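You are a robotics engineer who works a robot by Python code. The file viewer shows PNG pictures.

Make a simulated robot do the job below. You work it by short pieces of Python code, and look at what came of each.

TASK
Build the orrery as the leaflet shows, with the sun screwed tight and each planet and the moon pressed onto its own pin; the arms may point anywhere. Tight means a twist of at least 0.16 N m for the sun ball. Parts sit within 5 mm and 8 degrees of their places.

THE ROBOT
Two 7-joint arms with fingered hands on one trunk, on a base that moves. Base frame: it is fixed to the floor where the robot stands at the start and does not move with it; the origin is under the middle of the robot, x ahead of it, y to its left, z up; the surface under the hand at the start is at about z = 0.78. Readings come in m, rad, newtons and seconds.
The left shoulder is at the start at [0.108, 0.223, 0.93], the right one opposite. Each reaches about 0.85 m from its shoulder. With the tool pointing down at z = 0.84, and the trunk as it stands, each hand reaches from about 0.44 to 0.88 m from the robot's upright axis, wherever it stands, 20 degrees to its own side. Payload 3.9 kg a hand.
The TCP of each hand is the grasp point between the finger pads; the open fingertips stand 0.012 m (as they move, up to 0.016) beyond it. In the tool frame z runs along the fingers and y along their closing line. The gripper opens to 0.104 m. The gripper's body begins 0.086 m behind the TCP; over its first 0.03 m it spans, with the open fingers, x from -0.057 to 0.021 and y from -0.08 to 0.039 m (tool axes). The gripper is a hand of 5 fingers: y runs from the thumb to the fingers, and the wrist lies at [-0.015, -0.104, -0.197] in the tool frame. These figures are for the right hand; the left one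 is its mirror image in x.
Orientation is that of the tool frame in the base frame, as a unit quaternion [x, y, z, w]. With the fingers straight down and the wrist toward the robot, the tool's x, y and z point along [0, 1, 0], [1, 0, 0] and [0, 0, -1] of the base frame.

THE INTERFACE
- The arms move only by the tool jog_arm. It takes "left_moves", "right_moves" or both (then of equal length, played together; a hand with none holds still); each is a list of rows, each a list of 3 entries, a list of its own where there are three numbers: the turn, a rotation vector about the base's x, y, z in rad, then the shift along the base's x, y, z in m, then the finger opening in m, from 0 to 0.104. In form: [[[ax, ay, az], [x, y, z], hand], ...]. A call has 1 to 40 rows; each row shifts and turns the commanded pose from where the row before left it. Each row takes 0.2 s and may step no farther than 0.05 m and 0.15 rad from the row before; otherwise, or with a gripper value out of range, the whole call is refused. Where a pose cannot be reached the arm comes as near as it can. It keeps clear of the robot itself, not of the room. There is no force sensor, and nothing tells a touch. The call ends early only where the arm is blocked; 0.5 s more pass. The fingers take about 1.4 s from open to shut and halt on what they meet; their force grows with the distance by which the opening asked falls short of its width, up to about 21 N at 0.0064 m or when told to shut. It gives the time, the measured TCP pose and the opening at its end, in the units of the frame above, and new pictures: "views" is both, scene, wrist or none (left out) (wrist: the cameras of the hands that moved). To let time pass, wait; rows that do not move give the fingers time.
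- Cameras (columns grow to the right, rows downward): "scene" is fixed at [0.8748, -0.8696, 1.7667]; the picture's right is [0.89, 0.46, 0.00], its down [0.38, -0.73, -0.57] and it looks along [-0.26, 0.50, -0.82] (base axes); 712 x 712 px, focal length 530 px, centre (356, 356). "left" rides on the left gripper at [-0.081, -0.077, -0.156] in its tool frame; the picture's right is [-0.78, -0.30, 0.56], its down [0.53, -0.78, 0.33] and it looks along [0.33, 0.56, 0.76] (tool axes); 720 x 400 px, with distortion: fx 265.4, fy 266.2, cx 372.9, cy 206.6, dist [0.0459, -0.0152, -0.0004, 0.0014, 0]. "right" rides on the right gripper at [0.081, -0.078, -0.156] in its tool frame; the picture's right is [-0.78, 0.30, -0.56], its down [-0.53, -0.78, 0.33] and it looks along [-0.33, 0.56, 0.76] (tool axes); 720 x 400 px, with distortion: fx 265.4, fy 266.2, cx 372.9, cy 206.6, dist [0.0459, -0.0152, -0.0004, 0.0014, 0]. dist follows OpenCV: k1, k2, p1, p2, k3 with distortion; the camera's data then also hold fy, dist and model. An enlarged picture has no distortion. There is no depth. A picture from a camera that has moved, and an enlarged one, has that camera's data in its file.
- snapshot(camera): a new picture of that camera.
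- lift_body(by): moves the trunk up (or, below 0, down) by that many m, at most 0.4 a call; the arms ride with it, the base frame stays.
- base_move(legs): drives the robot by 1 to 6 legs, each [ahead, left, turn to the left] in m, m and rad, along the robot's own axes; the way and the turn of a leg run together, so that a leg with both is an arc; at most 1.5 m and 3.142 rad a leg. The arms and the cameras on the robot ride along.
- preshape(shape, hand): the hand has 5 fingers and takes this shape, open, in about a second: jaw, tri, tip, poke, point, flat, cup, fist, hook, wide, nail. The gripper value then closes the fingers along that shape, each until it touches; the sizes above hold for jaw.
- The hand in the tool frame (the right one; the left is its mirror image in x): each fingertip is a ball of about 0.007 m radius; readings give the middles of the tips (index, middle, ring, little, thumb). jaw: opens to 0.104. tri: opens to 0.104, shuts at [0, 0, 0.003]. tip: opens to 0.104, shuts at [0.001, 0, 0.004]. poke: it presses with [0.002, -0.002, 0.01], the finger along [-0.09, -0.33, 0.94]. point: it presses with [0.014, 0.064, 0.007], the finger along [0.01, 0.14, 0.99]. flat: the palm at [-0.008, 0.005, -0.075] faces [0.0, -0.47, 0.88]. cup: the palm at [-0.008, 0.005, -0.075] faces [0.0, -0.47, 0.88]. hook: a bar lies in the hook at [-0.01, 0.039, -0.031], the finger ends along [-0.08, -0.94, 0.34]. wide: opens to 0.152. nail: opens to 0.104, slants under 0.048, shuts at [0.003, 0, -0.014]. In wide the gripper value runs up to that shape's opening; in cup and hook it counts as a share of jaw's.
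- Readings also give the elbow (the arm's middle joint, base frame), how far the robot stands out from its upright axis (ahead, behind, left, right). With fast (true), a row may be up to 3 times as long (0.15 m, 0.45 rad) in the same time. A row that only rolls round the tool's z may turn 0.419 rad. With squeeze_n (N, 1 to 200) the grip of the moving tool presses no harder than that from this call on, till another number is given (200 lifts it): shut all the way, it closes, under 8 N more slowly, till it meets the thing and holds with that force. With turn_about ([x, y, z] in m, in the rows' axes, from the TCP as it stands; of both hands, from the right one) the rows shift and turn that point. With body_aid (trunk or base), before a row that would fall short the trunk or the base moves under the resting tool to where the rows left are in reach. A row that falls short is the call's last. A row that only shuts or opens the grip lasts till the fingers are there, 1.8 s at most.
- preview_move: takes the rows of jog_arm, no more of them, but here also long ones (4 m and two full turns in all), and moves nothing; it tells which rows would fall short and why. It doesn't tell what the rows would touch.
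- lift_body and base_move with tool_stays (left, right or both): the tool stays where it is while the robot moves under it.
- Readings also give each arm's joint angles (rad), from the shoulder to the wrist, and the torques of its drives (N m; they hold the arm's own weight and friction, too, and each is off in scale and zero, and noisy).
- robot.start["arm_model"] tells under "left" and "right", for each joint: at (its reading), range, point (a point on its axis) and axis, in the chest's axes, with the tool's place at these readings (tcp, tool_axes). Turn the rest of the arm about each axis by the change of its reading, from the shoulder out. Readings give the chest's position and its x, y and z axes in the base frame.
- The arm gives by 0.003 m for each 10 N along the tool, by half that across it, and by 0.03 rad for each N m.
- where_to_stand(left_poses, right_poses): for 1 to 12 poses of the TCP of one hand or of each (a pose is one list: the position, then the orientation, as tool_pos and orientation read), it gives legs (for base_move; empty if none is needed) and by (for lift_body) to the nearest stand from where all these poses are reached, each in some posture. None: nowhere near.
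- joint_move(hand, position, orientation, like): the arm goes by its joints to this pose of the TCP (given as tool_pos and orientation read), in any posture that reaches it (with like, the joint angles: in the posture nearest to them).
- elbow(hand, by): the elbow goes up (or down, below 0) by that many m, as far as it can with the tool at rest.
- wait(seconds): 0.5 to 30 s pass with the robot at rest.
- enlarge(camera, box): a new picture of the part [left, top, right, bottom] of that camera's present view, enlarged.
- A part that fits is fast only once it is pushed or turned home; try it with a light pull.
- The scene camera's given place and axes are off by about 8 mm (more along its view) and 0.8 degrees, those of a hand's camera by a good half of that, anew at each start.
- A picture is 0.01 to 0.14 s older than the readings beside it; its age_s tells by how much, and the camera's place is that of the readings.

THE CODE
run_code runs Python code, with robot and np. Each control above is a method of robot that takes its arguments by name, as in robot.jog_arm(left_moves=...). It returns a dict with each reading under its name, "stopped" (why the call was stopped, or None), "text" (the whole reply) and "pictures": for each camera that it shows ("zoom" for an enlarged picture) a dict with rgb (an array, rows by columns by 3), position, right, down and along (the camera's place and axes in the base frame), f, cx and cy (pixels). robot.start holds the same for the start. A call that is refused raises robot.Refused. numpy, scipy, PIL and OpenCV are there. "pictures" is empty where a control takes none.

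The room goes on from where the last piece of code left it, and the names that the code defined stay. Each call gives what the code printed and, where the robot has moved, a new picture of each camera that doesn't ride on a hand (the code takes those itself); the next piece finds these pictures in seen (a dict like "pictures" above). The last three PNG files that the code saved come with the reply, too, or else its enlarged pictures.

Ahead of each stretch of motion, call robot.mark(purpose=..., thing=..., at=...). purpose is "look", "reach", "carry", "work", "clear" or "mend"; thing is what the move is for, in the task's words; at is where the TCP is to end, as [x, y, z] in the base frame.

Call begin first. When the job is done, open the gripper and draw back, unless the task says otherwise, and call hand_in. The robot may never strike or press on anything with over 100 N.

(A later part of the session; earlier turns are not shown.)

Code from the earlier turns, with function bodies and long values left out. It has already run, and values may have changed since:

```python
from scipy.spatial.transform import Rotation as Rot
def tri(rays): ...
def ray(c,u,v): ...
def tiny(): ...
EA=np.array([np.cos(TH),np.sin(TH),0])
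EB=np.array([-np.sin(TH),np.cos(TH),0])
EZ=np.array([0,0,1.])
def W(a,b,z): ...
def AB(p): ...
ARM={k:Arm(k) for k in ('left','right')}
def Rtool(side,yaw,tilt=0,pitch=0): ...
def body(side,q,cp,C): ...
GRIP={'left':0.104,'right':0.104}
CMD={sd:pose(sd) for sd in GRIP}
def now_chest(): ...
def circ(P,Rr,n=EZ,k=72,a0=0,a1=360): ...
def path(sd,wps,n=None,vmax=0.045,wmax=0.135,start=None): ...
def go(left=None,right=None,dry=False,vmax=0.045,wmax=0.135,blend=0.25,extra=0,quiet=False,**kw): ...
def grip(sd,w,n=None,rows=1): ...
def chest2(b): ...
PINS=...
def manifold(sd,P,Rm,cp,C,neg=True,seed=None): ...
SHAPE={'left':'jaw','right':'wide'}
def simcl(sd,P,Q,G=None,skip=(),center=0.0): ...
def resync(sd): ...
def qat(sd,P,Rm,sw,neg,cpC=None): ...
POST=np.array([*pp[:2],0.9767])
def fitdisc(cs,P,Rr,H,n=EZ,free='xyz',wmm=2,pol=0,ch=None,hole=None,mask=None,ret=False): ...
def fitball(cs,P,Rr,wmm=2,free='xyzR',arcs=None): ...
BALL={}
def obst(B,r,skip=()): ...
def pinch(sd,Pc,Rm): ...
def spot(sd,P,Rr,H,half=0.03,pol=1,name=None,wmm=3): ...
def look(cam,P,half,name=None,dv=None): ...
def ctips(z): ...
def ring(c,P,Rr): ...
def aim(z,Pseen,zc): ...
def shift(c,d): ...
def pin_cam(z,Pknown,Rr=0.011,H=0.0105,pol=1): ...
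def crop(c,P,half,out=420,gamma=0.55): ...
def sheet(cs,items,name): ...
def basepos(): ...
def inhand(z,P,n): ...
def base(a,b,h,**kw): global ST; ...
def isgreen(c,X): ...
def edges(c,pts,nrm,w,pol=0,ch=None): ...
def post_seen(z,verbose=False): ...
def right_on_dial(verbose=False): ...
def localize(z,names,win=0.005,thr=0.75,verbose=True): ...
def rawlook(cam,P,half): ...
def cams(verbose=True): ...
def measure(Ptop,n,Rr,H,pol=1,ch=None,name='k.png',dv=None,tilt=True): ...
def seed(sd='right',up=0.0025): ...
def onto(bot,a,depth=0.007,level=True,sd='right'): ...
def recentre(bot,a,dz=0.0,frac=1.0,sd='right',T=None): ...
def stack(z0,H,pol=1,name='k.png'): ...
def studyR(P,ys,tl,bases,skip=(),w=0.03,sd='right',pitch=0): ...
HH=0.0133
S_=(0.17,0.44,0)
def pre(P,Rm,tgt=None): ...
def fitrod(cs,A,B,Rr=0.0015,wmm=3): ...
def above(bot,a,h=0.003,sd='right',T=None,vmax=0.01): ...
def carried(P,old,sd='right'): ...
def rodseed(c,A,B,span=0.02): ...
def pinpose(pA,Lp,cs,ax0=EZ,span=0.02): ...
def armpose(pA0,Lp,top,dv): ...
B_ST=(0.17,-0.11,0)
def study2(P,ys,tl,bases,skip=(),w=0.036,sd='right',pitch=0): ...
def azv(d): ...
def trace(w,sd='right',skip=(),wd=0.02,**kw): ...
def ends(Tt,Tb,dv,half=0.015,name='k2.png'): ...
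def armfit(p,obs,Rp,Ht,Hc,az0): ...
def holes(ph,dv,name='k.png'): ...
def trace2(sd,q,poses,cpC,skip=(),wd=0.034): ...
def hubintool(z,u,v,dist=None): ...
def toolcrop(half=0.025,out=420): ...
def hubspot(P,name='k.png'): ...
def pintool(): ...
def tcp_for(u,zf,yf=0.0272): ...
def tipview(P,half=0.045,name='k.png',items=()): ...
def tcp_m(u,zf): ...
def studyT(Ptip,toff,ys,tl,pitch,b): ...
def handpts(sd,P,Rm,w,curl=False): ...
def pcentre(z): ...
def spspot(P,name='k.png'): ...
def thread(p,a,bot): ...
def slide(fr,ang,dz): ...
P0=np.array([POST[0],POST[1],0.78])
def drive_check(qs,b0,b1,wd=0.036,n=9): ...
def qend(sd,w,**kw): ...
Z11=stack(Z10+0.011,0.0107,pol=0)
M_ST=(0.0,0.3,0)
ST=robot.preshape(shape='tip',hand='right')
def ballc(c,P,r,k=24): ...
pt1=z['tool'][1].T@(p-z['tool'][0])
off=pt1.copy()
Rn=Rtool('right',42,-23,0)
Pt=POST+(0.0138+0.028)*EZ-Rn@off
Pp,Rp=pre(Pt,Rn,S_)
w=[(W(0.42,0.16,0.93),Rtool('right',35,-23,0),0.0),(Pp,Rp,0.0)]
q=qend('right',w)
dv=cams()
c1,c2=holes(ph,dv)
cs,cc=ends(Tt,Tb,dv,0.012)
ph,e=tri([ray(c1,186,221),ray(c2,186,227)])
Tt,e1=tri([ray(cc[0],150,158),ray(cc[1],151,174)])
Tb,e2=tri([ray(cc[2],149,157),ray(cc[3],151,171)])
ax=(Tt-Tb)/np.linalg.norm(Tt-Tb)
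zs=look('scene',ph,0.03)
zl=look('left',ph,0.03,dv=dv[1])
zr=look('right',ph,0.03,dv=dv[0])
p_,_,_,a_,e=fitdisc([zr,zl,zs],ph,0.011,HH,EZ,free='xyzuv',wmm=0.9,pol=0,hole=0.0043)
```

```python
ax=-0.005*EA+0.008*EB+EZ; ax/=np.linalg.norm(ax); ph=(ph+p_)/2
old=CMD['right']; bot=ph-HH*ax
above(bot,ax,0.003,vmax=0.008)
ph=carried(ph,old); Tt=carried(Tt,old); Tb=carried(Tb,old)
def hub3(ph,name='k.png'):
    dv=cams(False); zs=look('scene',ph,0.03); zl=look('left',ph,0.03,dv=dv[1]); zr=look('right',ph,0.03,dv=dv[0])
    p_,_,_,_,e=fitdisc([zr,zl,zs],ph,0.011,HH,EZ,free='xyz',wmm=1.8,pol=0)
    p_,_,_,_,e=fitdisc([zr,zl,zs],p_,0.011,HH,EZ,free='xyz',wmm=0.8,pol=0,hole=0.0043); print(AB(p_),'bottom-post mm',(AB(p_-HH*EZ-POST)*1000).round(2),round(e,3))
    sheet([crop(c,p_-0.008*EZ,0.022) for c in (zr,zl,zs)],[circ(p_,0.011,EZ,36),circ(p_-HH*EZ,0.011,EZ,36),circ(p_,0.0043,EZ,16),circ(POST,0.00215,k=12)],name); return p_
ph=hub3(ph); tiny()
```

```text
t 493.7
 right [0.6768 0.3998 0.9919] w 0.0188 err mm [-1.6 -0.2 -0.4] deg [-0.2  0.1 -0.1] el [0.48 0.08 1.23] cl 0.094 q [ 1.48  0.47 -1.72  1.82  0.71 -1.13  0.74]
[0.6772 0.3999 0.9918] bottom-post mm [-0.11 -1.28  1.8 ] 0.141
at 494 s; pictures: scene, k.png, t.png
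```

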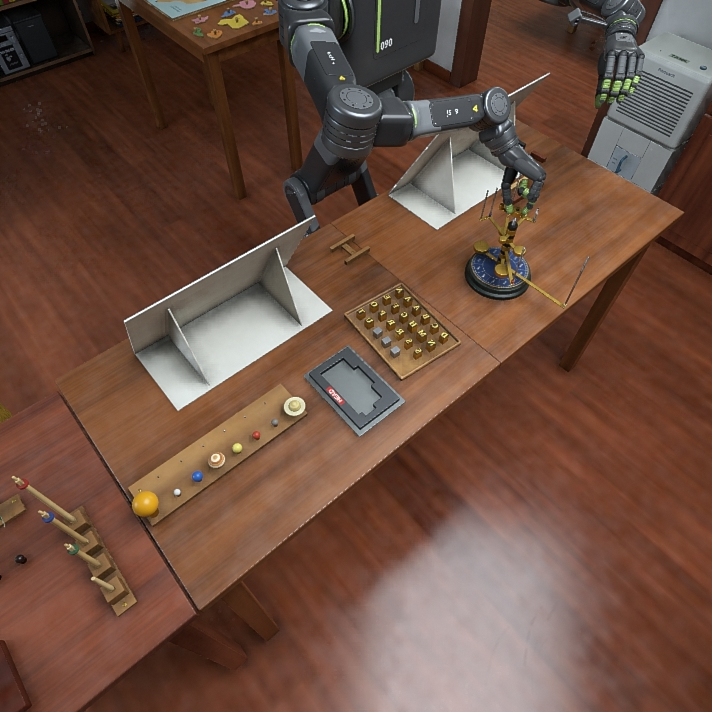

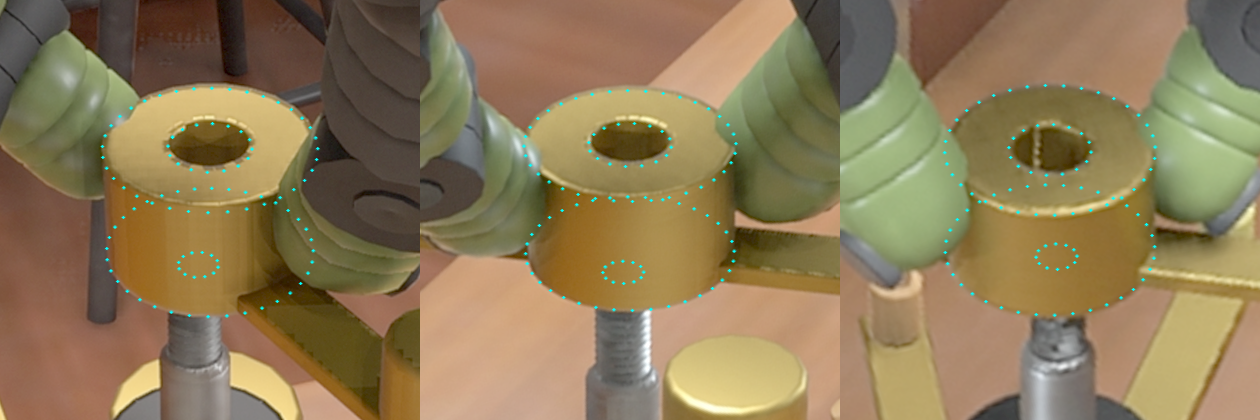

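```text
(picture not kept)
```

```python
bot=ph-HH*EZ; old=CMD['right']; h=bot[2]-POST[2]; b2=bot+0.2*(POST-bot)*[1,1,0]
go(right=[recentre(b2,EZ,dz=-0.0008),recentre(b2,EZ,dz=-(h+0.009))],vmax=0.005,blend=0)
ph=carried(ph,old); Tt=carried(Tt,old); Tb=carried(Tb,old)
ph=hub3(ph); tiny()
```

```text
t 494.8
 right [0.6788 0.4004 0.9808] w 0.0188 err mm [ 0.3 -0.5 -0.7] deg [-0.1  0.1  0.1] el [0.48 0.09 1.23] cl 0.089 q [ 1.46  0.46 -1.73  1.81  0.69 -1.12  0.74]
[0.6779 0.4017 0.9807] bottom-post mm [ 0.55  0.5  -9.31] 0.136
at 495 s; pictures: scene, k.png, t.png
```

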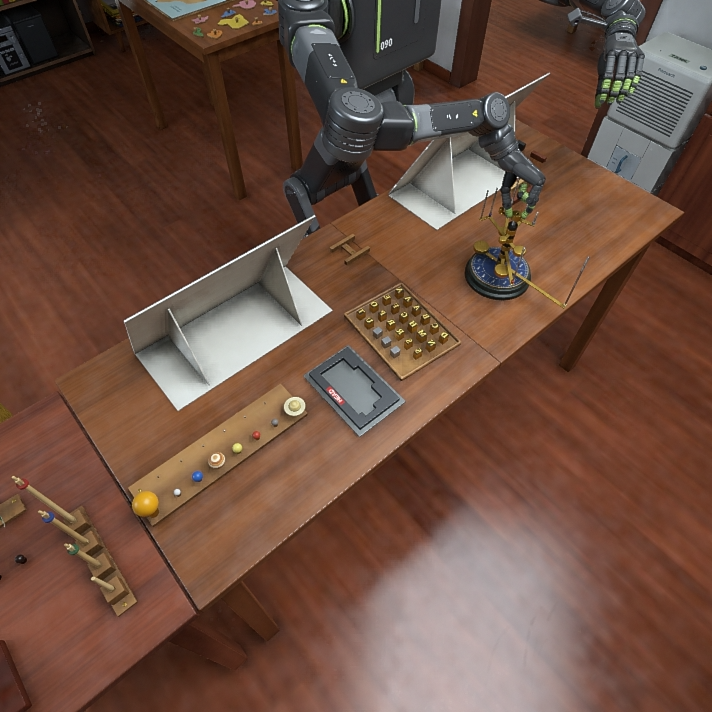

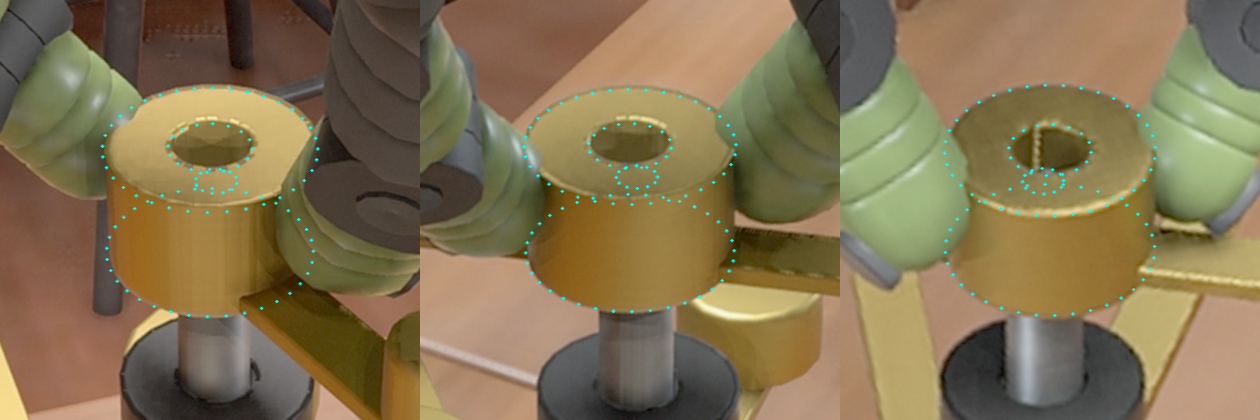

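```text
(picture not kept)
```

```python
bot=ph-HH*EZ; old=CMD['right']; b2=bot+0.25*(POST-bot)*[1,1,0]; dz=bot[2]-Z11-0.0001
go(right=[recentre(b2,EZ,dz=-0.002),recentre(b2,EZ,dz=-dz)],vmax=0.005,blend=0)
ph=carried(ph,old); Tt=carried(Tt,old); Tb=carried(Tb,old)
ph=hub3(ph); tiny()
```

```text
t 496.3
 right [0.6796 0.3997 0.9634] w 0.0188 err mm [ 1.5 -0.9 -0.7] deg [-0.2  0.2  0.1] el [0.48 0.09 1.22] cl 0.080 q [ 1.42  0.46 -1.74  1.79  0.65 -1.11  0.75]
[0.6774 0.4013 0.9639] bottom-post mm [  0.04   0.06 -26.08] 0.121
at 496 s; pictures: scene, k.png, t.png
```

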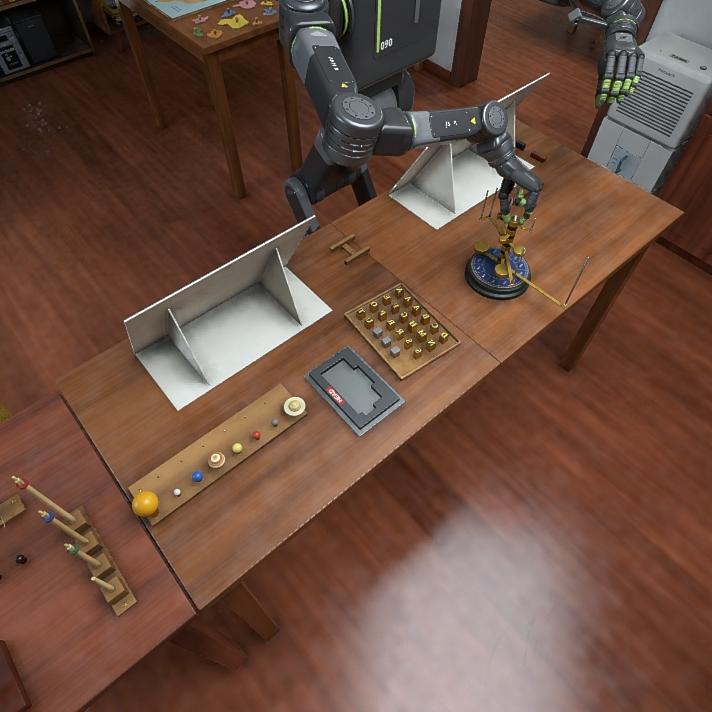

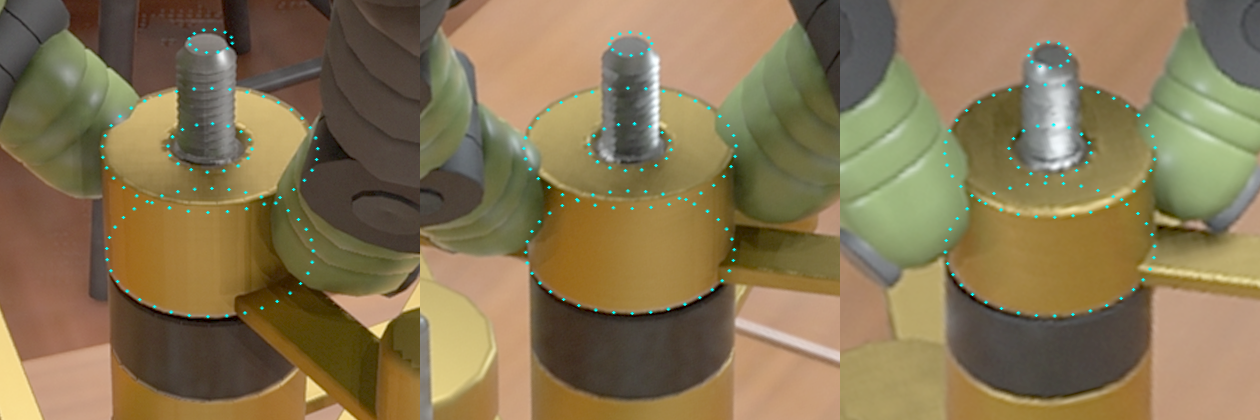

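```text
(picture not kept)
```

```python
P,Rm=CMD['right']; Pu=np.array([P[0],P[1],1.015]); robot.mark(purpose='clear',thing='Mercury arm',at=Pu.tolist())
grip('right',0.032)
go(right=[(P+0.025*EZ,Rm,0.034),(Pu,Rm,0.036)],vmax=0.025,blend=0)
Z12=stack(Z11+0.0136,HH,pol=0)
PINS['Ypin']=(P0+0.0414*azv(16),0.987,0.003); PINS['Ycw']=(P0+0.033*azv(196),0.963,0.006)
dv=cams(False); zr=look('right',POST-0.007*EZ,0.012,dv=dv[0]); zl=look('left',POST-0.007*EZ,0.012,dv=dv[1]); zs=look('scene',BALL['sun'][0]-0.012*EZ,0.06)
sheet([crop(zr,POST-0.007*EZ,0.009,500),crop(zl,POST-0.007*EZ,0.009,500),crop(zs,BALL['sun'][0]-0.012*EZ,0.045,500)],[],'k0.png'); tiny()
```

```text
t 497.8
 right [0.6795 0.3998 0.9632] w 0.0330 err mm [ 1.5 -0.8 -0.9] deg [-0.2  0.2  0.1] el [0.48 0.09 1.22] cl 0.080 q [ 1.42  0.46 -1.74  1.79  0.65 -1.11  0.75]
t 498.9
 right [0.6772 0.3997 1.0161] w 0.0356 err mm [-0.9 -0.9  1.1] deg [-0.2  0.2  0.1] el [0.48 0.08 1.24] cl 0.107 q [ 1.52  0.48 -1.7   1.84  0.77 -1.16  0.71]
top z 0.9633 (expected 0.9635) lateral 0.12 mm res 0.11
at 499 s; pictures: scene, k.png, k0.png, t.png
```

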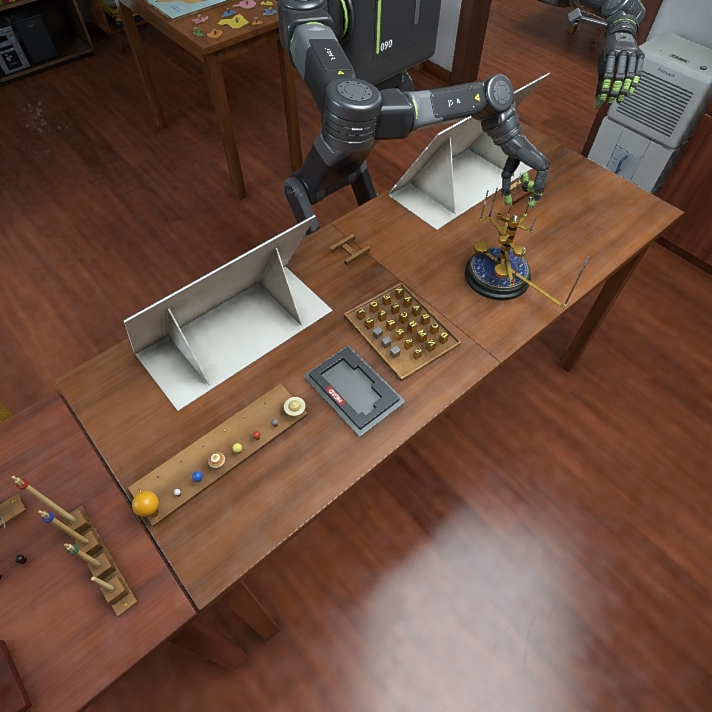

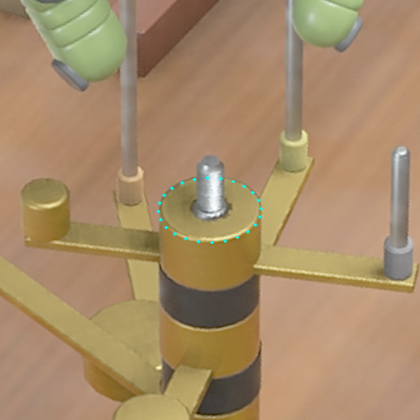

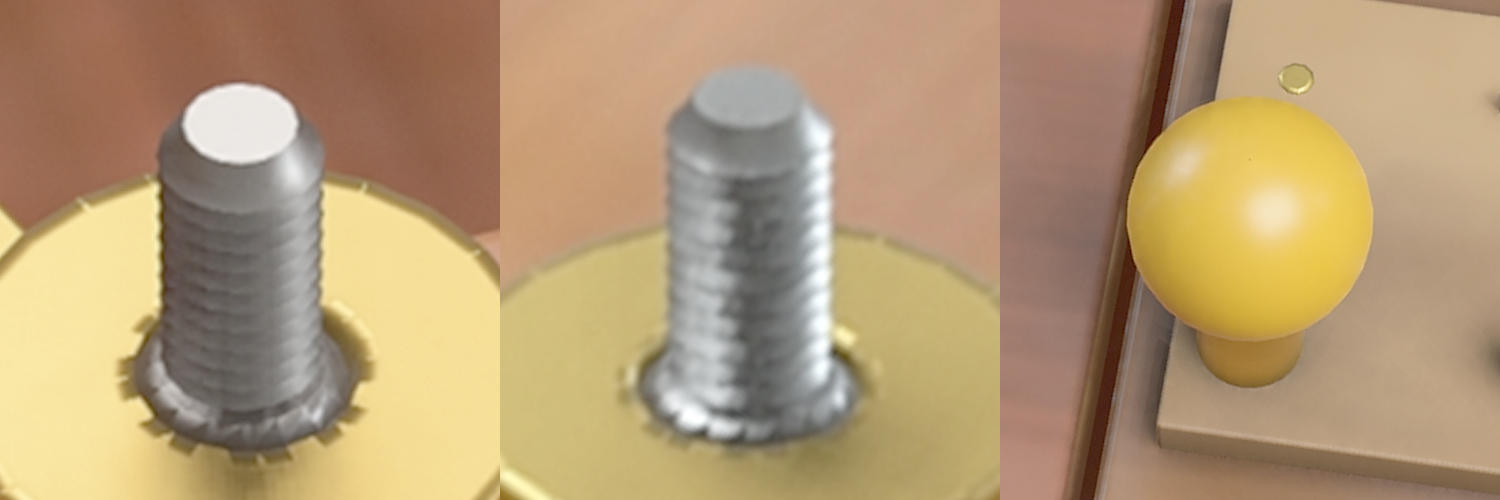

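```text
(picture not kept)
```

```python
A=ARM['right']; q=np.array(ST['right_joint angles']); t,Rm,pts,axs=A.fk(q)
print('j7 axis in tool',Rm.T@axs[6],'point',Rm.T@(pts[6]-t),'j6 point',Rm.T@(pts[5]-t))
cp,C=now_chest(); print('shoulder',AB(C@pts[1]+cp))
SHAPE['right']='tri'
BC=np.array([-0.0005,0.0,0.0035]); SUNF=np.array([POST[0],POST[1],1.0118])
def Rs(yaw,pitch,tilt=0): return Rtool('right',yaw,tilt,pitch)
for pitch,tilt in ((0,2),(15,0),(22,-2),(28,-4)):
    print('pitch',pitch,'wrist off',AB(Rs(0,pitch,tilt)@(np.array([-0.015,-0.104,-0.197])-BC)))
    m=qat('right',SUNF-Rs(60,pitch,tilt)@BC,Rs(60,pitch,tilt),5,True); 
    for dr in (1,-1):
        q=m[3].copy(); y=60; worst=(9,'')
        while abs(y-60)<200:
            R_=Rs(y+dr*5,pitch,tilt); p_=SUNF-R_@BC; q2,ok=A.ik(C.T@(p_-cp),C.T@R_,q,center=0.0)
            if not ok or A.margin(q2)<0.12: break
            q=q2; y+=dr*5; o=obst(*handpts('right',p_,R_,0.056,True),('post',)); worst=min(worst,o)
        print('   to yaw',y,q.round(2),worst)
SHAPE['right']='tip'
```

```text
j7 axis in tool [-0.0001  0.6018  0.7987] point [-0.015  -0.0713 -0.1533] j6 point [-0.015  -0.1044 -0.1972]
shoulder [0.1784 0.2211 1.2627]
pitch 0 wrist off [-0.104  -0.0215  0.1999]
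   to yaw 150 [ 1.48  0.   -1.53  0.51  2.05 -1.86 -2.04] (0.0251985897311085, 'Ypin')
   to yaw -60 [ 1.53  0.13 -1.68  1.42  1.06 -1.88  2.3 ] (0.01808994138298365, 'Ypin')
pitch 15 wrist off [-0.0486 -0.0145  0.2206]
   to yaw 215 [ 1.56  0.07 -1.66  0.98  1.72 -1.86 -2.84] (0.018810105138542258, 'Ypin')
   to yaw -105 [ 1.6   0.11 -1.72  1.16  1.55 -1.81  2.86] (0.009694849149881578, 'Ypin')
pitch 22 wrist off [-0.0212 -0.0075  0.2252]
   to yaw 220 [ 1.56  0.18 -1.63  1.16  1.68 -1.75 -2.87] (0.01640445945853733, 'Ypin')
   to yaw -105 [ 1.61  0.19 -1.71  1.23  1.6  -1.71  2.84] (0.0061745416207481555, 'Ypin')
pitch 28 wrist off [ 0.0025 -0.0005  0.2263]
   to yaw 220 [ 1.54  0.26 -1.6   1.28  1.66 -1.66 -2.86] (0.014729806145231897, 'Ypin')
   to yaw -105 [ 1.57  0.26 -1.64  1.28  1.59 -1.67  2.81] (0.00404446146070631, 'Ypin')
at 499 s; pictures: none, as the robot has not moved
```

```python
SHAPE['right']='tri'
SP,STL=24,-3
SC=BALL['sun'][0]
for yw in (40,70,100,130):
    Rg=Rs(yw,SP,STL); Pg=SC-Rg@(BC-np.array([0,0,0.001]))
    cp,C=chest2(B_ST); m=[x for x in manifold('right',Pg,Rg,cp,C,True,np.array(ST['right_joint angles'])) if x[2]>0.12]
    o=[(int(x[0]),round(obst(*body('right',x[3],cp,C)[:2],('sun',))[0],3)) for x in m[::6]]
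    print(yw,obst(*handpts('right',Pg,Rg,0.062,True),('sun',)),o)
Rg=Rs(100,SP,STL); Pg=SC-Rg@(BC-np.array([0,0,0.001]))
Pup=Pg+0.05*EB; Pup[2]=1.03
Pp,Rp=pre(Pup,Rg,B_ST); print(AB(Pp))
trace([(Pp,Rp)],wd=0.07); q=qend('right',[(Pp,Rp)])
drive_check({'right':q},S_,B_ST,n=5,wd=0.065)
trace2('right',q,[(Pup+(Pg+0.04*EZ-Pup)*s,Rg) for s in np.linspace(0,1,5)]+[(Pg,Rg)],chest2(B_ST),skip=('sun',),wd=0.062);
SHAPE['right']='tip'
```

```text
40 (0.02506623892811527, 'Bmoon') [(-158, -0.021), (-134, -0.052), (-118, -0.042), (-106, -0.019), (-94, 0.008), (-82, 0.037), (-70, 0.053), (-58, 0.051), (-46, 0.049), (-36, 0.048), (-26, 0.048), (-17, 0.049), (-10, 0.049), (-1, 0.051), (6, 0.052), (12, 0.054), (21, 0.055), (29, 0.055)]
70 (0.014392990692210738, 'Bmoon') [(-157, -0.02), (-133, -0.049), (-118, -0.041), (-106, -0.017), (-94, 0.007), (-82, 0.035), (-70, 0.053), (-58, 0.051), (-47, 0.049), (-36, 0.048), (-26, 0.048), (-17, 0.049), (-9, 0.05), (0, 0.051), (7, 0.053), (13, 0.054), (21, 0.056), (30, 0.058)]
100 (0.014393017318695248, 'Bmoon') [(-155, -0.02), (-132, -0.046), (-116, -0.04), (-105, -0.017), (-94, 0.005), (-82, 0.032), (-70, 0.049), (-59, 0.049), (-47, 0.049), (-37, 0.049), (-27, 0.049), (-17, 0.049), (-8, 0.049), (0, 0.049), (7, 0.049), (13, 0.049), (22, 0.049), (31, 0.049)]
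130 (0.008298503996307192, 'dred82') [(-74, 0.007), (-62, 0.007), (-51, 0.007), (-40, 0.007), (-30, 0.007), (-20, 0.007), (-11, 0.007), (-5, 0.007), (3, 0.007), (11, 0.007), (20, 0.007), (29, 0.007)]
[0.6451 0.0548 1.03  ]
[0.676 0.374 1.016] True [ 1.55  0.56 -1.71  1.86  0.86 -1.09  0.57] [0.47 0.06 1.25] 0.112@27 0.019 Ypin
[0.671 0.33  1.018] True [ 1.59  0.68 -1.73  1.87  1.03 -0.99  0.31] [0.44 0.03 1.26] 0.127@27 0.039 post
[0.667 0.286 1.02 ] True [ 1.63  0.79 -1.76  1.85  1.24 -0.94  0.  ] [0.42 0.   1.27] 0.160@27 0.057 Mpin
[0.663 0.242 1.022] True [ 1.66  0.87 -1.78  1.8   1.44 -0.95 -0.32] [ 0.4  -0.02  1.28] 0.174@11 0.077 Mpin
[0.659 0.198 1.024] True [ 1.67  0.94 -1.78  1.73  1.62 -1.01 -0.63] [ 0.39 -0.03  1.28] 0.173@12 0.106 Mpin
[0.655 0.154 1.026] True [ 1.68  0.98 -1.77  1.64  1.74 -1.12 -0.91] [ 0.37 -0.04  1.28] 0.174@12 0.143 Mpin
[0.65  0.11  1.028] True [ 1.68  1.01 -1.77  1.54  1.82 -1.24 -1.16] [ 0.37 -0.05  1.28] 0.169@27 0.170 leaf
[0.647 0.075 1.029] True [ 1.68  1.02 -1.77  1.46  1.86 -1.34 -1.34] [ 0.36 -0.05  1.28] 0.169@27 0.170 leaf
[0.645 0.055 1.03 ] True [ 1.69  1.02 -1.78  1.4   1.87 -1.39 -1.44] [ 0.36 -0.05  1.28] 0.173@27 0.173 leaf
right [0.65 0.05 1.03] hand 0.172 leaf arm 0.172 leaf
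right [ 0.65 -0.08  1.03] hand 0.169 leaf arm 0.172 leaf
right [ 0.65 -0.22  1.03] hand 0.169 leaf arm 0.172 leaf
right [ 0.65 -0.36  1.03] hand 0.169 leaf arm 0.172 leaf
right [ 0.65 -0.5   1.03] hand 0.125 dblue82 arm 0.167 dred82
[ 0.646 -0.498  1.03 ] True [ 1.69  1.03 -1.78  1.41  1.87 -1.4  -1.43] sw 7 [ 0.36 -0.6   1.28] 0.187@26 0.125 dblue82
[ 0.646 -0.51   0.993] True [ 1.62  1.03 -1.79  1.37  1.86 -1.33 -1.49] sw 7 [ 0.36 -0.6   1.27] 0.180@26 0.102 dblue82
[ 0.646 -0.523  0.955] True [ 1.55  1.03 -1.81  1.32  1.86 -1.26 -1.55] sw 8 [ 0.37 -0.6   1.25] 0.178@27 0.088 dblue82
[ 0.646 -0.535  0.918] True [ 1.48  1.01 -1.82  1.25  1.87 -1.2  -1.62] sw 8 [ 0.37 -0.6   1.24] 0.173@27 0.076 dblue82
[ 0.646 -0.548  0.881] True [ 1.4   0.98 -1.82  1.16  1.89 -1.14 -1.69] sw 9 [ 0.37 -0.59  1.22] 0.170@13 0.050 Bmoon
[ 0.646 -0.548  0.841] True [ 1.31  0.93 -1.83  1.08  1.92 -1.07 -1.75] sw 10 [ 0.38 -0.58  1.2 ] 0.152@13 0.014 Bmoon
at 499 s; pictures: none, as the robot has not moved
```

```python
Rg=Rs(60,SP,STL); Pg=SC-Rg@(BC-np.array([0,0,0.001]))
Pup=Pg+0.05*EB; Pup[2]=1.03
Pp,Rp=pre(Pup,Rg,B_ST)
robot.mark(purpose='reach',thing='sun',at=Pg.tolist())
ST=robot.preshape(shape='tri',hand='right'); SHAPE['right']='tri'; GRIP['right']=0.104
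P=CMD['right'][0]
go(right=[(P+0.012*EZ-0.04*EB,Rot.from_matrix(CMD['right'][1]).as_matrix(),0.09),(Pp,Rp,0.066)],blend=0)
base(*B_ST)
Pa=Pg+0.04*EZ
w=[(Pa+0.03*EZ+0.005*EB,Rg,0.062),(Pa,Rg,0.062)]
P_,Q_=path('right',w)[1:]; print(simcl('right',P_,Q_,[0.064]*len(P_),('sun',)))
```

```text
t 502.9
 right [0.6466 0.0561 1.0298] w 0.0676 err mm [ 0.8  1.  -0.2] deg [ 0.1 -0.2 -0.2] el [ 0.36 -0.06  1.27] cl 0.174 q [ 1.6   1.06 -1.66  1.47  1.7  -1.29 -0.7 ]
t 506.5 None base [ 0.1675 -0.1143] h -0.6 [('left', [0.664, 0.085, 1.145]), ('right', [0.643, -0.498, 1.03])]
ok True armcl 0.167 hand 0.050 Bmoon@4 margin 0.76 end q [ 1.31  0.99 -1.71  1.17  1.75 -1.01 -0.97] sw 5
at 506 s; pictures: scene
```

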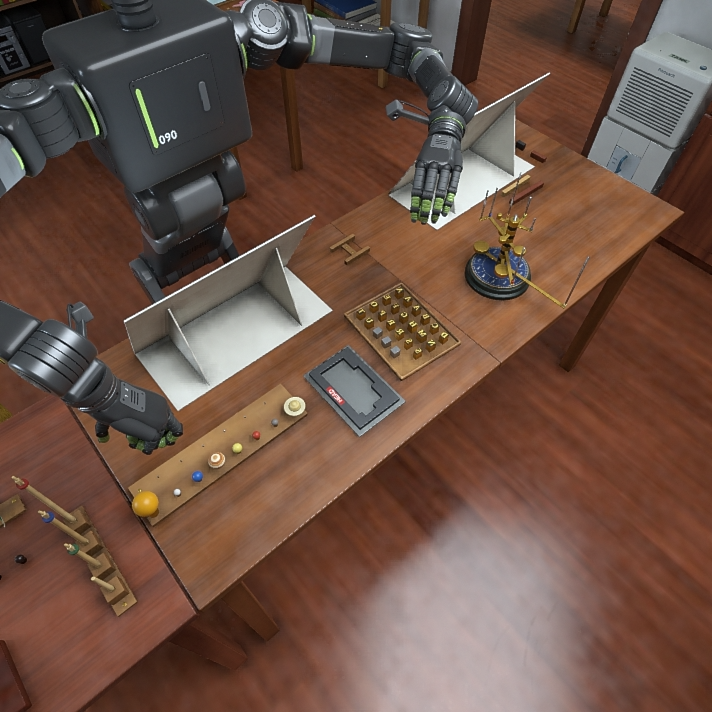

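```python
go(right=w,blend=0)
zr=look('right',SC,0.04); zs=look('scene',SC,0.05)
pr,Rr_,e=fitball([zr],SC,0.022,wmm=3,free='xy',arcs=[(0,360)]); print(AB(pr),Rr_,e)
pq,Rq,e=fitball([zr,zs],pr,0.022,wmm=1.5,free='xyzR',arcs=[(0,360),(-50,230)]); print(AB(pq),Rq,e)
sheet([crop(zr,SC,0.036,500),crop(zs,SC,0.045,500)],[ballc(zr,pr,0.022,36)],'k.png')
print('off',(zr['tool'][1].T@(pr-zr['tool'][0])-BC)*1000); tiny()
```

```text
t 507.8
 right [ 0.6468 -0.55    0.8821] w 0.0627 err mm [ 0.4 -2.4  1.4] deg [ 0.2 -0.1 -0.2] el [ 0.36 -0.6   1.21] cl 0.132 q [ 1.32  1.01 -1.7   1.2   1.74 -1.02 -0.95]
[ 0.6463 -0.5494  0.8385] 0.022 0.05185864503946293
[ 0.6461 -0.5493  0.8389] 0.02188689714713399 0.06471885894680611
off [ 2.6254 16.893  35.5288]
at 508 s; pictures: scene, k.png, t.png
```

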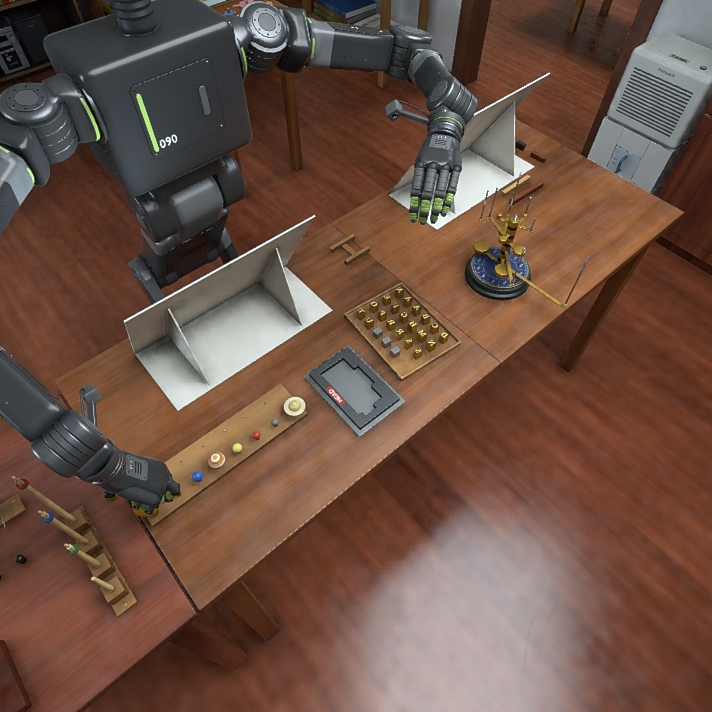

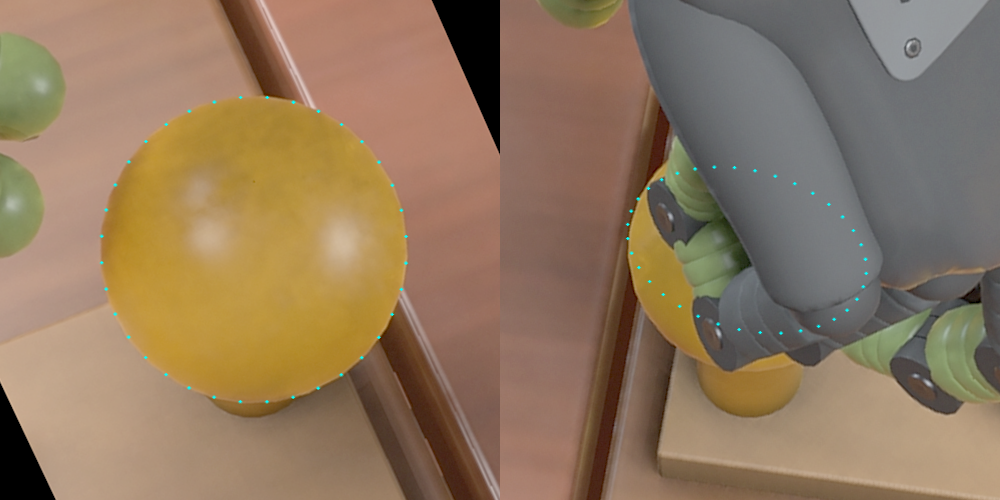

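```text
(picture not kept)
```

```python
def ballaim(z,pc,bc,gain=0.8):
    d=pc-(z['tool'][0]+z['tool'][1]@bc); return d
BCg=BC-np.array([0,0,0.001])
d=ballaim(zr,pr,BCg); Pn=CMD['right'][0]+d; print(AB(d)*1000)
go(right=[(Pn+0.012*EZ,Rg,0.058),(Pn,Rg,0.056)],vmax=0.016,blend=0)
zr=look('right',SC,0.04)
pr,Rr_,e=fitball([zr],pr,0.022,wmm=2,free='xy',arcs=[(0,360)]); print(AB(pr),e,'off tool mm',(zr['tool'][1].T@(pr-zr['tool'][0])-BCg)*1000)
t_=ctips(zr); print((np.linalg.norm(t_-pr,axis=1)*1000).round(1), np.array(ST['right_fingertips']))
sheet([crop(zr,SC,0.045,600)],[ballc(zr,pr,0.022,36),*t_[[0,1,4]]],'k.png'); tiny()
```

```text
[ -0.2014   1.0313 -40.3177]
t 509.0
 right [ 0.646  -0.5468  0.8385] w 0.0564 err mm [-0.2 -0.2 -1.9] deg [ 0.2 -0.1 -0.2] el [ 0.37 -0.6   1.19] cl 0.129 q [ 1.23  0.96 -1.69  1.13  1.74 -0.95 -0.99]
[ 0.6454 -0.548   0.8385] 0.15757886109142583 off tool mm [-0.9859 -1.914  -1.1493]
[38.9 37.7 61.7 73.1 33.4] [[ 0.0086  0.0356  0.0036]
 [-0.0093  0.0349  0.004 ]
 [-0.0245 -0.0073 -0.0556]
 [-0.036  -0.0079 -0.0628]
 [ 0.0004 -0.0352  0.0034]]
at 509 s; pictures: scene, k.png, t.png
```

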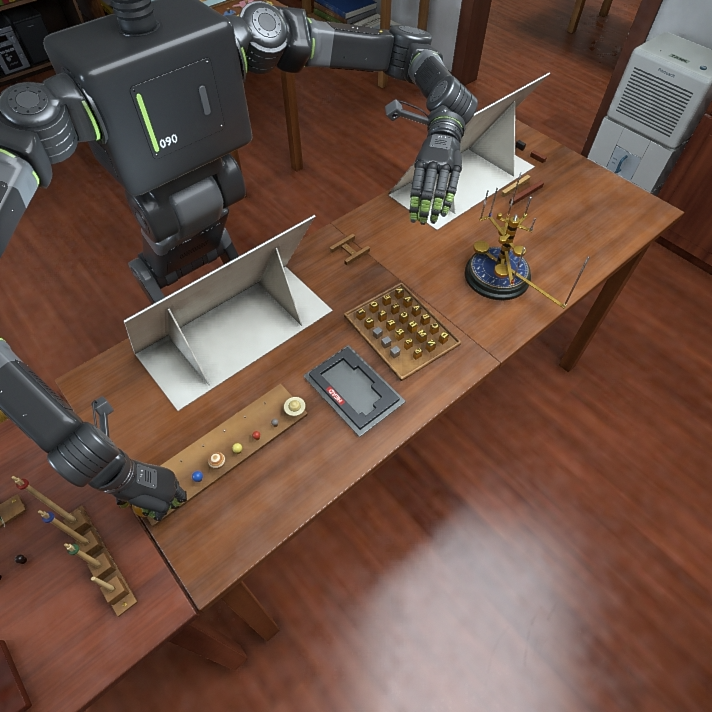

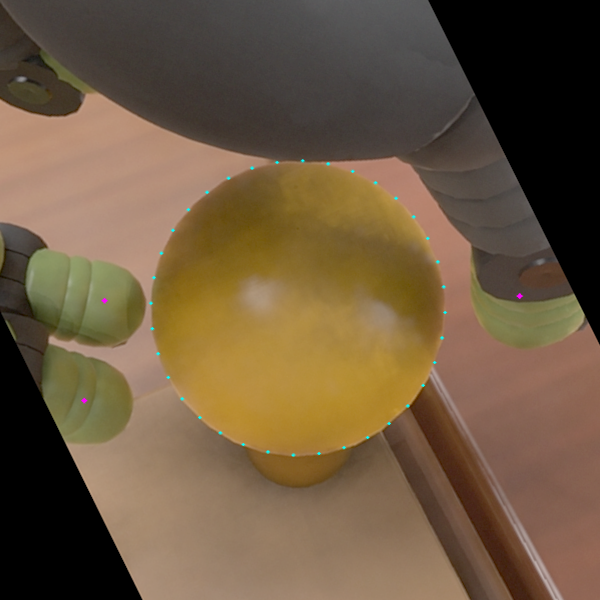

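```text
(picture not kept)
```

```python
BC=np.array([-0.0004,0.001,0.0035]); BCg=BC-np.array([0,0,0.001])
d=ballaim(zr,pr,BCg); Pn=CMD['right'][0]+0.75*d; print(AB(d)*1000)
go(right=[(Pn,Rg,0.050)],blend=0)
grip('right',0.0,7)
zr=look('right',SC,0.04)
pr,Rr_,e=fitball([zr],pr,0.022,wmm=2,free='xy',arcs=[(0,360)]); print(AB(pr),e,'off tool mm',(zr['tool'][1].T@(pr-zr['tool'][0])-BCg)*1000)
t_=ctips(zr); print((np.linalg.norm(t_-pr,axis=1)*1000).round(1), np.array(ST['right_fingertips']))
sheet([crop(zr,SC,0.045,600)],[ballc(zr,pr,0.022,36),*t_[[0,1,4]]],'k.png'); tiny()
```

```text
[-0.2104 -2.4002  2.2773]
t 509.7
 right [ 0.6446 -0.5506  0.8412] w 0.0520 err mm [-1.4 -2.2 -0.9] deg [ 0.2 -0.3 -0.1] el [ 0.37 -0.59  1.19] cl 0.130 q [ 1.23  0.96 -1.68  1.13  1.74 -0.96 -0.99]
t 510.8
 right [ 0.6447 -0.5506  0.841 ] w 0.0390 err mm [-1.4 -2.2 -1.1] deg [ 0.2 -0.3 -0.1] el [ 0.37 -0.59  1.19] cl 0.130 q [ 1.23  0.96 -1.68  1.13  1.74 -0.96 -0.99]
[ 0.6455 -0.5478  0.8385] 0.08524798106904728 off tool mm [-0.6629 -0.7133  0.1486]
[27.7 26.9 64.5 76.1 26.3] [[ 0.0086  0.0262  0.004 ]
 [-0.0094  0.0258  0.0037]
 [-0.0242 -0.0064 -0.0572]
 [-0.0356 -0.0082 -0.0646]
 [-0.0001 -0.026   0.002 ]]
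at 511 s; pictures: scene, k.png, t.png
```

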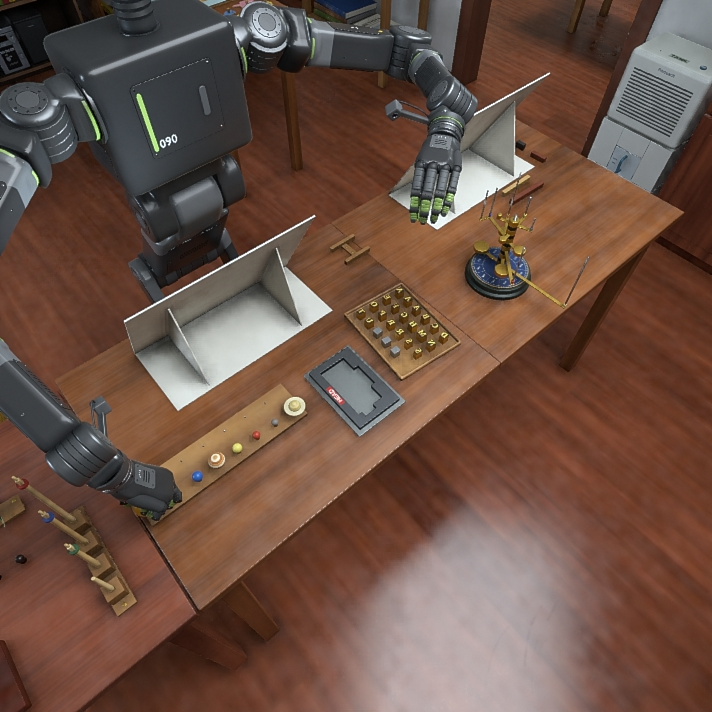

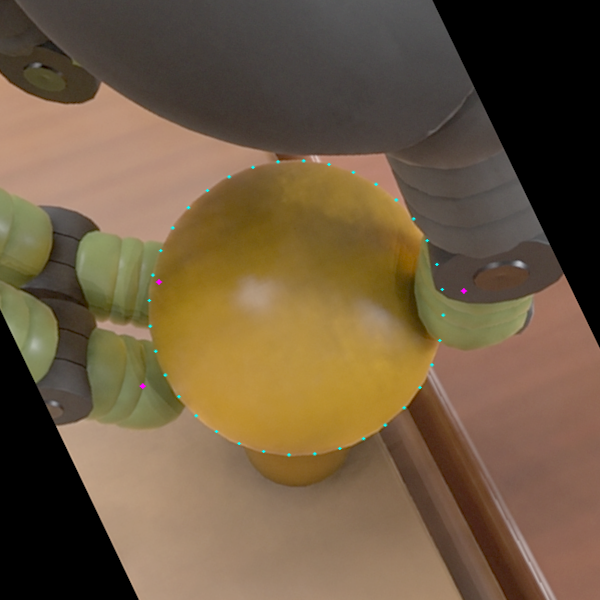

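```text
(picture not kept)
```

```python
robot.mark(purpose='carry',thing='sun',at=(POST+0.055*EZ).tolist())
off=zr['tool'][1].T@(pr-zr['tool'][0]); P=CMD['right'][0]; del BALL['sun']
go(right=[(P+0.008*EZ,Rg,0.0),(P+0.025*EZ,Rg,0.0)],vmax=0.008,blend=0)
zr=look('right',pr+0.025*EZ,0.04); pe=zr['tool'][0]+zr['tool'][1]@off
pr2,Rr_,e=fitball([zr],pe,0.022,wmm=2,free='xy',arcs=[(0,360)]); print(AB(pr2),e,'slip mm',(zr['tool'][1].T@(pr2-pe))*1000)
zs=look('scene',pr2-0.03*EZ,0.06)
sheet([crop(zr,pr2,0.045,600),crop(zs,pr2-0.035*EZ,0.05,600)],[pr2,circ(pr2-0.0485*EZ,0.0098,k=24)],'k.png'); tiny()
```

```text
t 511.9
 right [ 0.6465 -0.5488  0.8656] w 0.0365 err mm [ 0.5 -0.3 -1.5] deg [ 0.2 -0.3 -0.1] el [ 0.36 -0.6   1.21] cl 0.128 q [ 1.27  0.99 -1.67  1.18  1.72 -1.   -0.96]
[ 0.6456 -0.548   0.8633] 0.13425194648254007 slip mm [ 0.3661 -0.2552  0.0924]
at 512 s; pictures: scene, k.png, t.png
```

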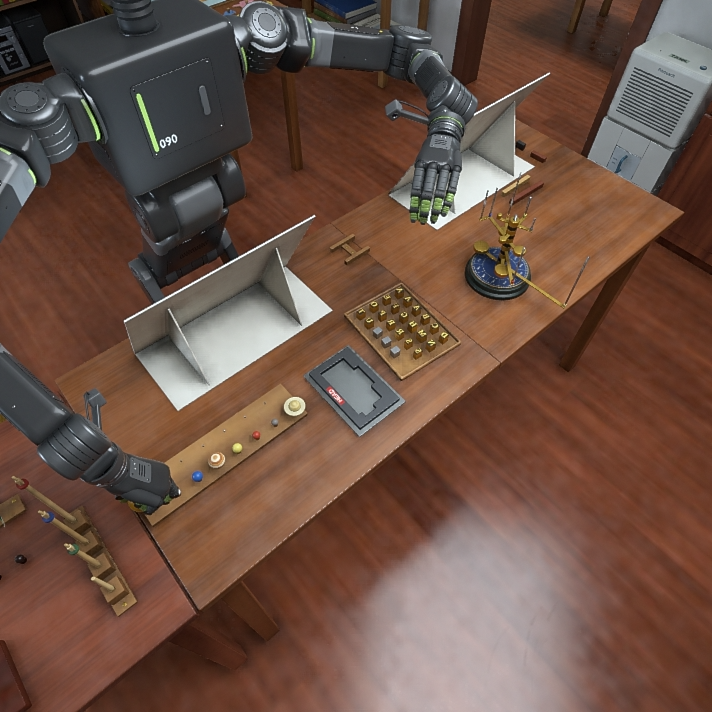

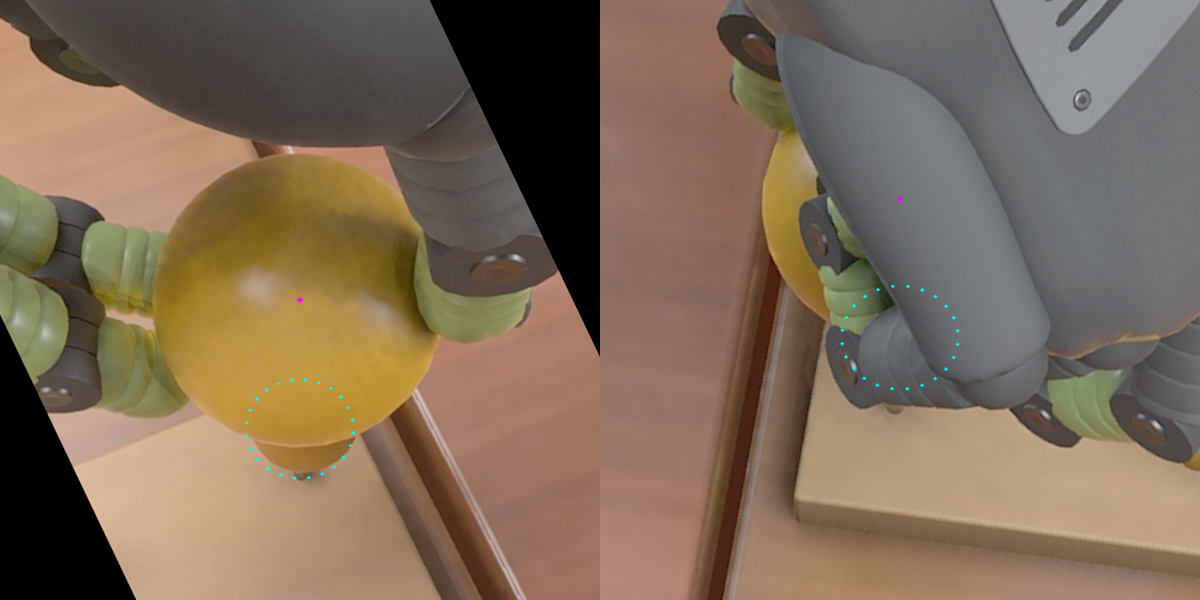

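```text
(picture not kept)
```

```python
off=zr['tool'][1].T@(pr2-zr['tool'][0]); old=CMD['right']
Y0=212
Rn=Rs(Y0,SP,STL); Pt=POST+(0.0485+0.026)*EZ-Rn@off
Pp,Rp=pre(Pt,Rn,S_); print(AB(Pp))
w=[(old[0]+0.06*EZ+0.04*EB,Rs(70,SP,STL),0.0),(W(0.665,-0.33,1.02),Rs(135,SP,STL),0.0),(Pp,Rp,0.0)]
trace(w,wd=0.04,vmax=0.04); q=qend('right',w,vmax=0.04)
drive_check({'right':q},B_ST,S_,wd=0.04,n=6)
```

```text
[ 0.6739 -0.1595  1.0537]
[ 0.646 -0.535  0.89 ] True [ 1.32  1.   -1.67  1.25  1.71 -1.06 -0.95] [ 0.36 -0.6   1.21] 0.125@27 0.063 Bmoon
[ 0.646 -0.512  0.923] True [ 1.39  1.01 -1.66  1.34  1.7  -1.13 -0.96] [ 0.36 -0.6   1.23] 0.124@27 0.092 Bearth
[ 0.647 -0.49   0.942] True [ 1.42  1.   -1.65  1.38  1.7  -1.18 -1.02] [ 0.37 -0.6   1.23] 0.127@27 0.105 Bearth
[ 0.649 -0.468  0.958] True [ 1.45  0.97 -1.65  1.42  1.71 -1.23 -1.1 ] [ 0.38 -0.59  1.24] 0.132@27 0.114 Bjupiter
[ 0.651 -0.446  0.972] True [ 1.47  0.93 -1.64  1.44  1.72 -1.28 -1.17] [ 0.38 -0.59  1.24] 0.140@27 0.124 Bjupiter
[ 0.654 -0.424  0.984] True [ 1.49  0.89 -1.63  1.45  1.74 -1.33 -1.25] [ 0.4  -0.58  1.25] 0.148@27 0.135 Bjupiter
[ 0.657 -0.402  0.994] True [ 1.51  0.85 -1.62  1.46  1.75 -1.37 -1.34] [ 0.41 -0.57  1.25] 0.158@27 0.147 Bjupiter
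[ 0.66  -0.38   1.003] True [ 1.52  0.8  -1.61  1.45  1.77 -1.41 -1.42] [ 0.42 -0.56  1.25] 0.169@27 0.159 Bjupiter
[ 0.662 -0.36   1.011] True [ 1.54  0.75 -1.61  1.45  1.78 -1.44 -1.52] [ 0.43 -0.55  1.25] 0.175@26 0.164 leaf
[ 0.664 -0.339  1.017] True [ 1.55  0.71 -1.6   1.44  1.79 -1.48 -1.61] [ 0.44 -0.53  1.26] 0.176@26 0.162 leaf
[ 0.666 -0.32   1.023] True [ 1.55  0.66 -1.6   1.43  1.8  -1.51 -1.7 ] [ 0.45 -0.52  1.26] 0.176@26 0.161 leaf
[ 0.667 -0.301  1.028] True [ 1.56  0.61 -1.6   1.41  1.8  -1.54 -1.8 ] [ 0.46 -0.51  1.26] 0.175@7 0.160 leaf
[ 0.668 -0.282  1.033] True [ 1.57  0.56 -1.59  1.39  1.81 -1.58 -1.9 ] [ 0.46 -0.49  1.26] 0.173@7 0.160 leaf
[ 0.67  -0.264  1.038] True [ 1.58  0.51 -1.59  1.37  1.81 -1.61 -2.01] [ 0.47 -0.48  1.27] 0.171@7 0.161 leaf
[ 0.671 -0.246  1.042] True [ 1.59  0.46 -1.59  1.35  1.81 -1.64 -2.11] [ 0.48 -0.46  1.27] 0.170@7 0.162 leaf
[ 0.672 -0.229  1.046] True [ 1.59  0.42 -1.59  1.33  1.8  -1.67 -2.22] [ 0.48 -0.45  1.27] 0.169@7 0.164 leaf
[ 0.672 -0.212  1.049] True [ 1.6   0.37 -1.59  1.3   1.8  -1.69 -2.33] [ 0.49 -0.44  1.27] 0.169@7 0.165 leaf
[ 0.673 -0.195  1.051] True [ 1.6   0.32 -1.59  1.28  1.79 -1.72 -2.45] [ 0.49 -0.42  1.27] 0.170@7 0.165 leaf
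[ 0.674 -0.179  1.053] True [ 1.61  0.28 -1.59  1.25  1.77 -1.74 -2.57] [ 0.5  -0.41  1.28] 0.172@7 0.164 leaf
[ 0.674 -0.166  1.054] True [ 1.61  0.24 -1.59  1.23  1.76 -1.75 -2.66] [ 0.5  -0.4   1.28] 0.173@6 0.163 leaf
[ 0.674 -0.159  1.054] True [ 1.61  0.22 -1.6   1.22  1.75 -1.76 -2.72] [ 0.5  -0.39  1.28] 0.173@6 0.162 leaf
right [ 0.68 -0.15  1.05] hand 0.163 leaf arm 0.170 leaf
right [ 0.68 -0.04  1.05] hand 0.163 leaf arm 0.170 leaf
right [0.68 0.07 1.05] hand 0.171 leaf arm 0.170 leaf
right [0.68 0.18 1.05] hand 0.150 Mpin arm 0.170 leaf
right [0.68 0.29 1.05] hand 0.087 Mpin arm 0.145 Mpin
right [0.68 0.4  1.05] hand 0.058 post arm 0.123 post
at 512 s; pictures: none, as the robot has not moved
```

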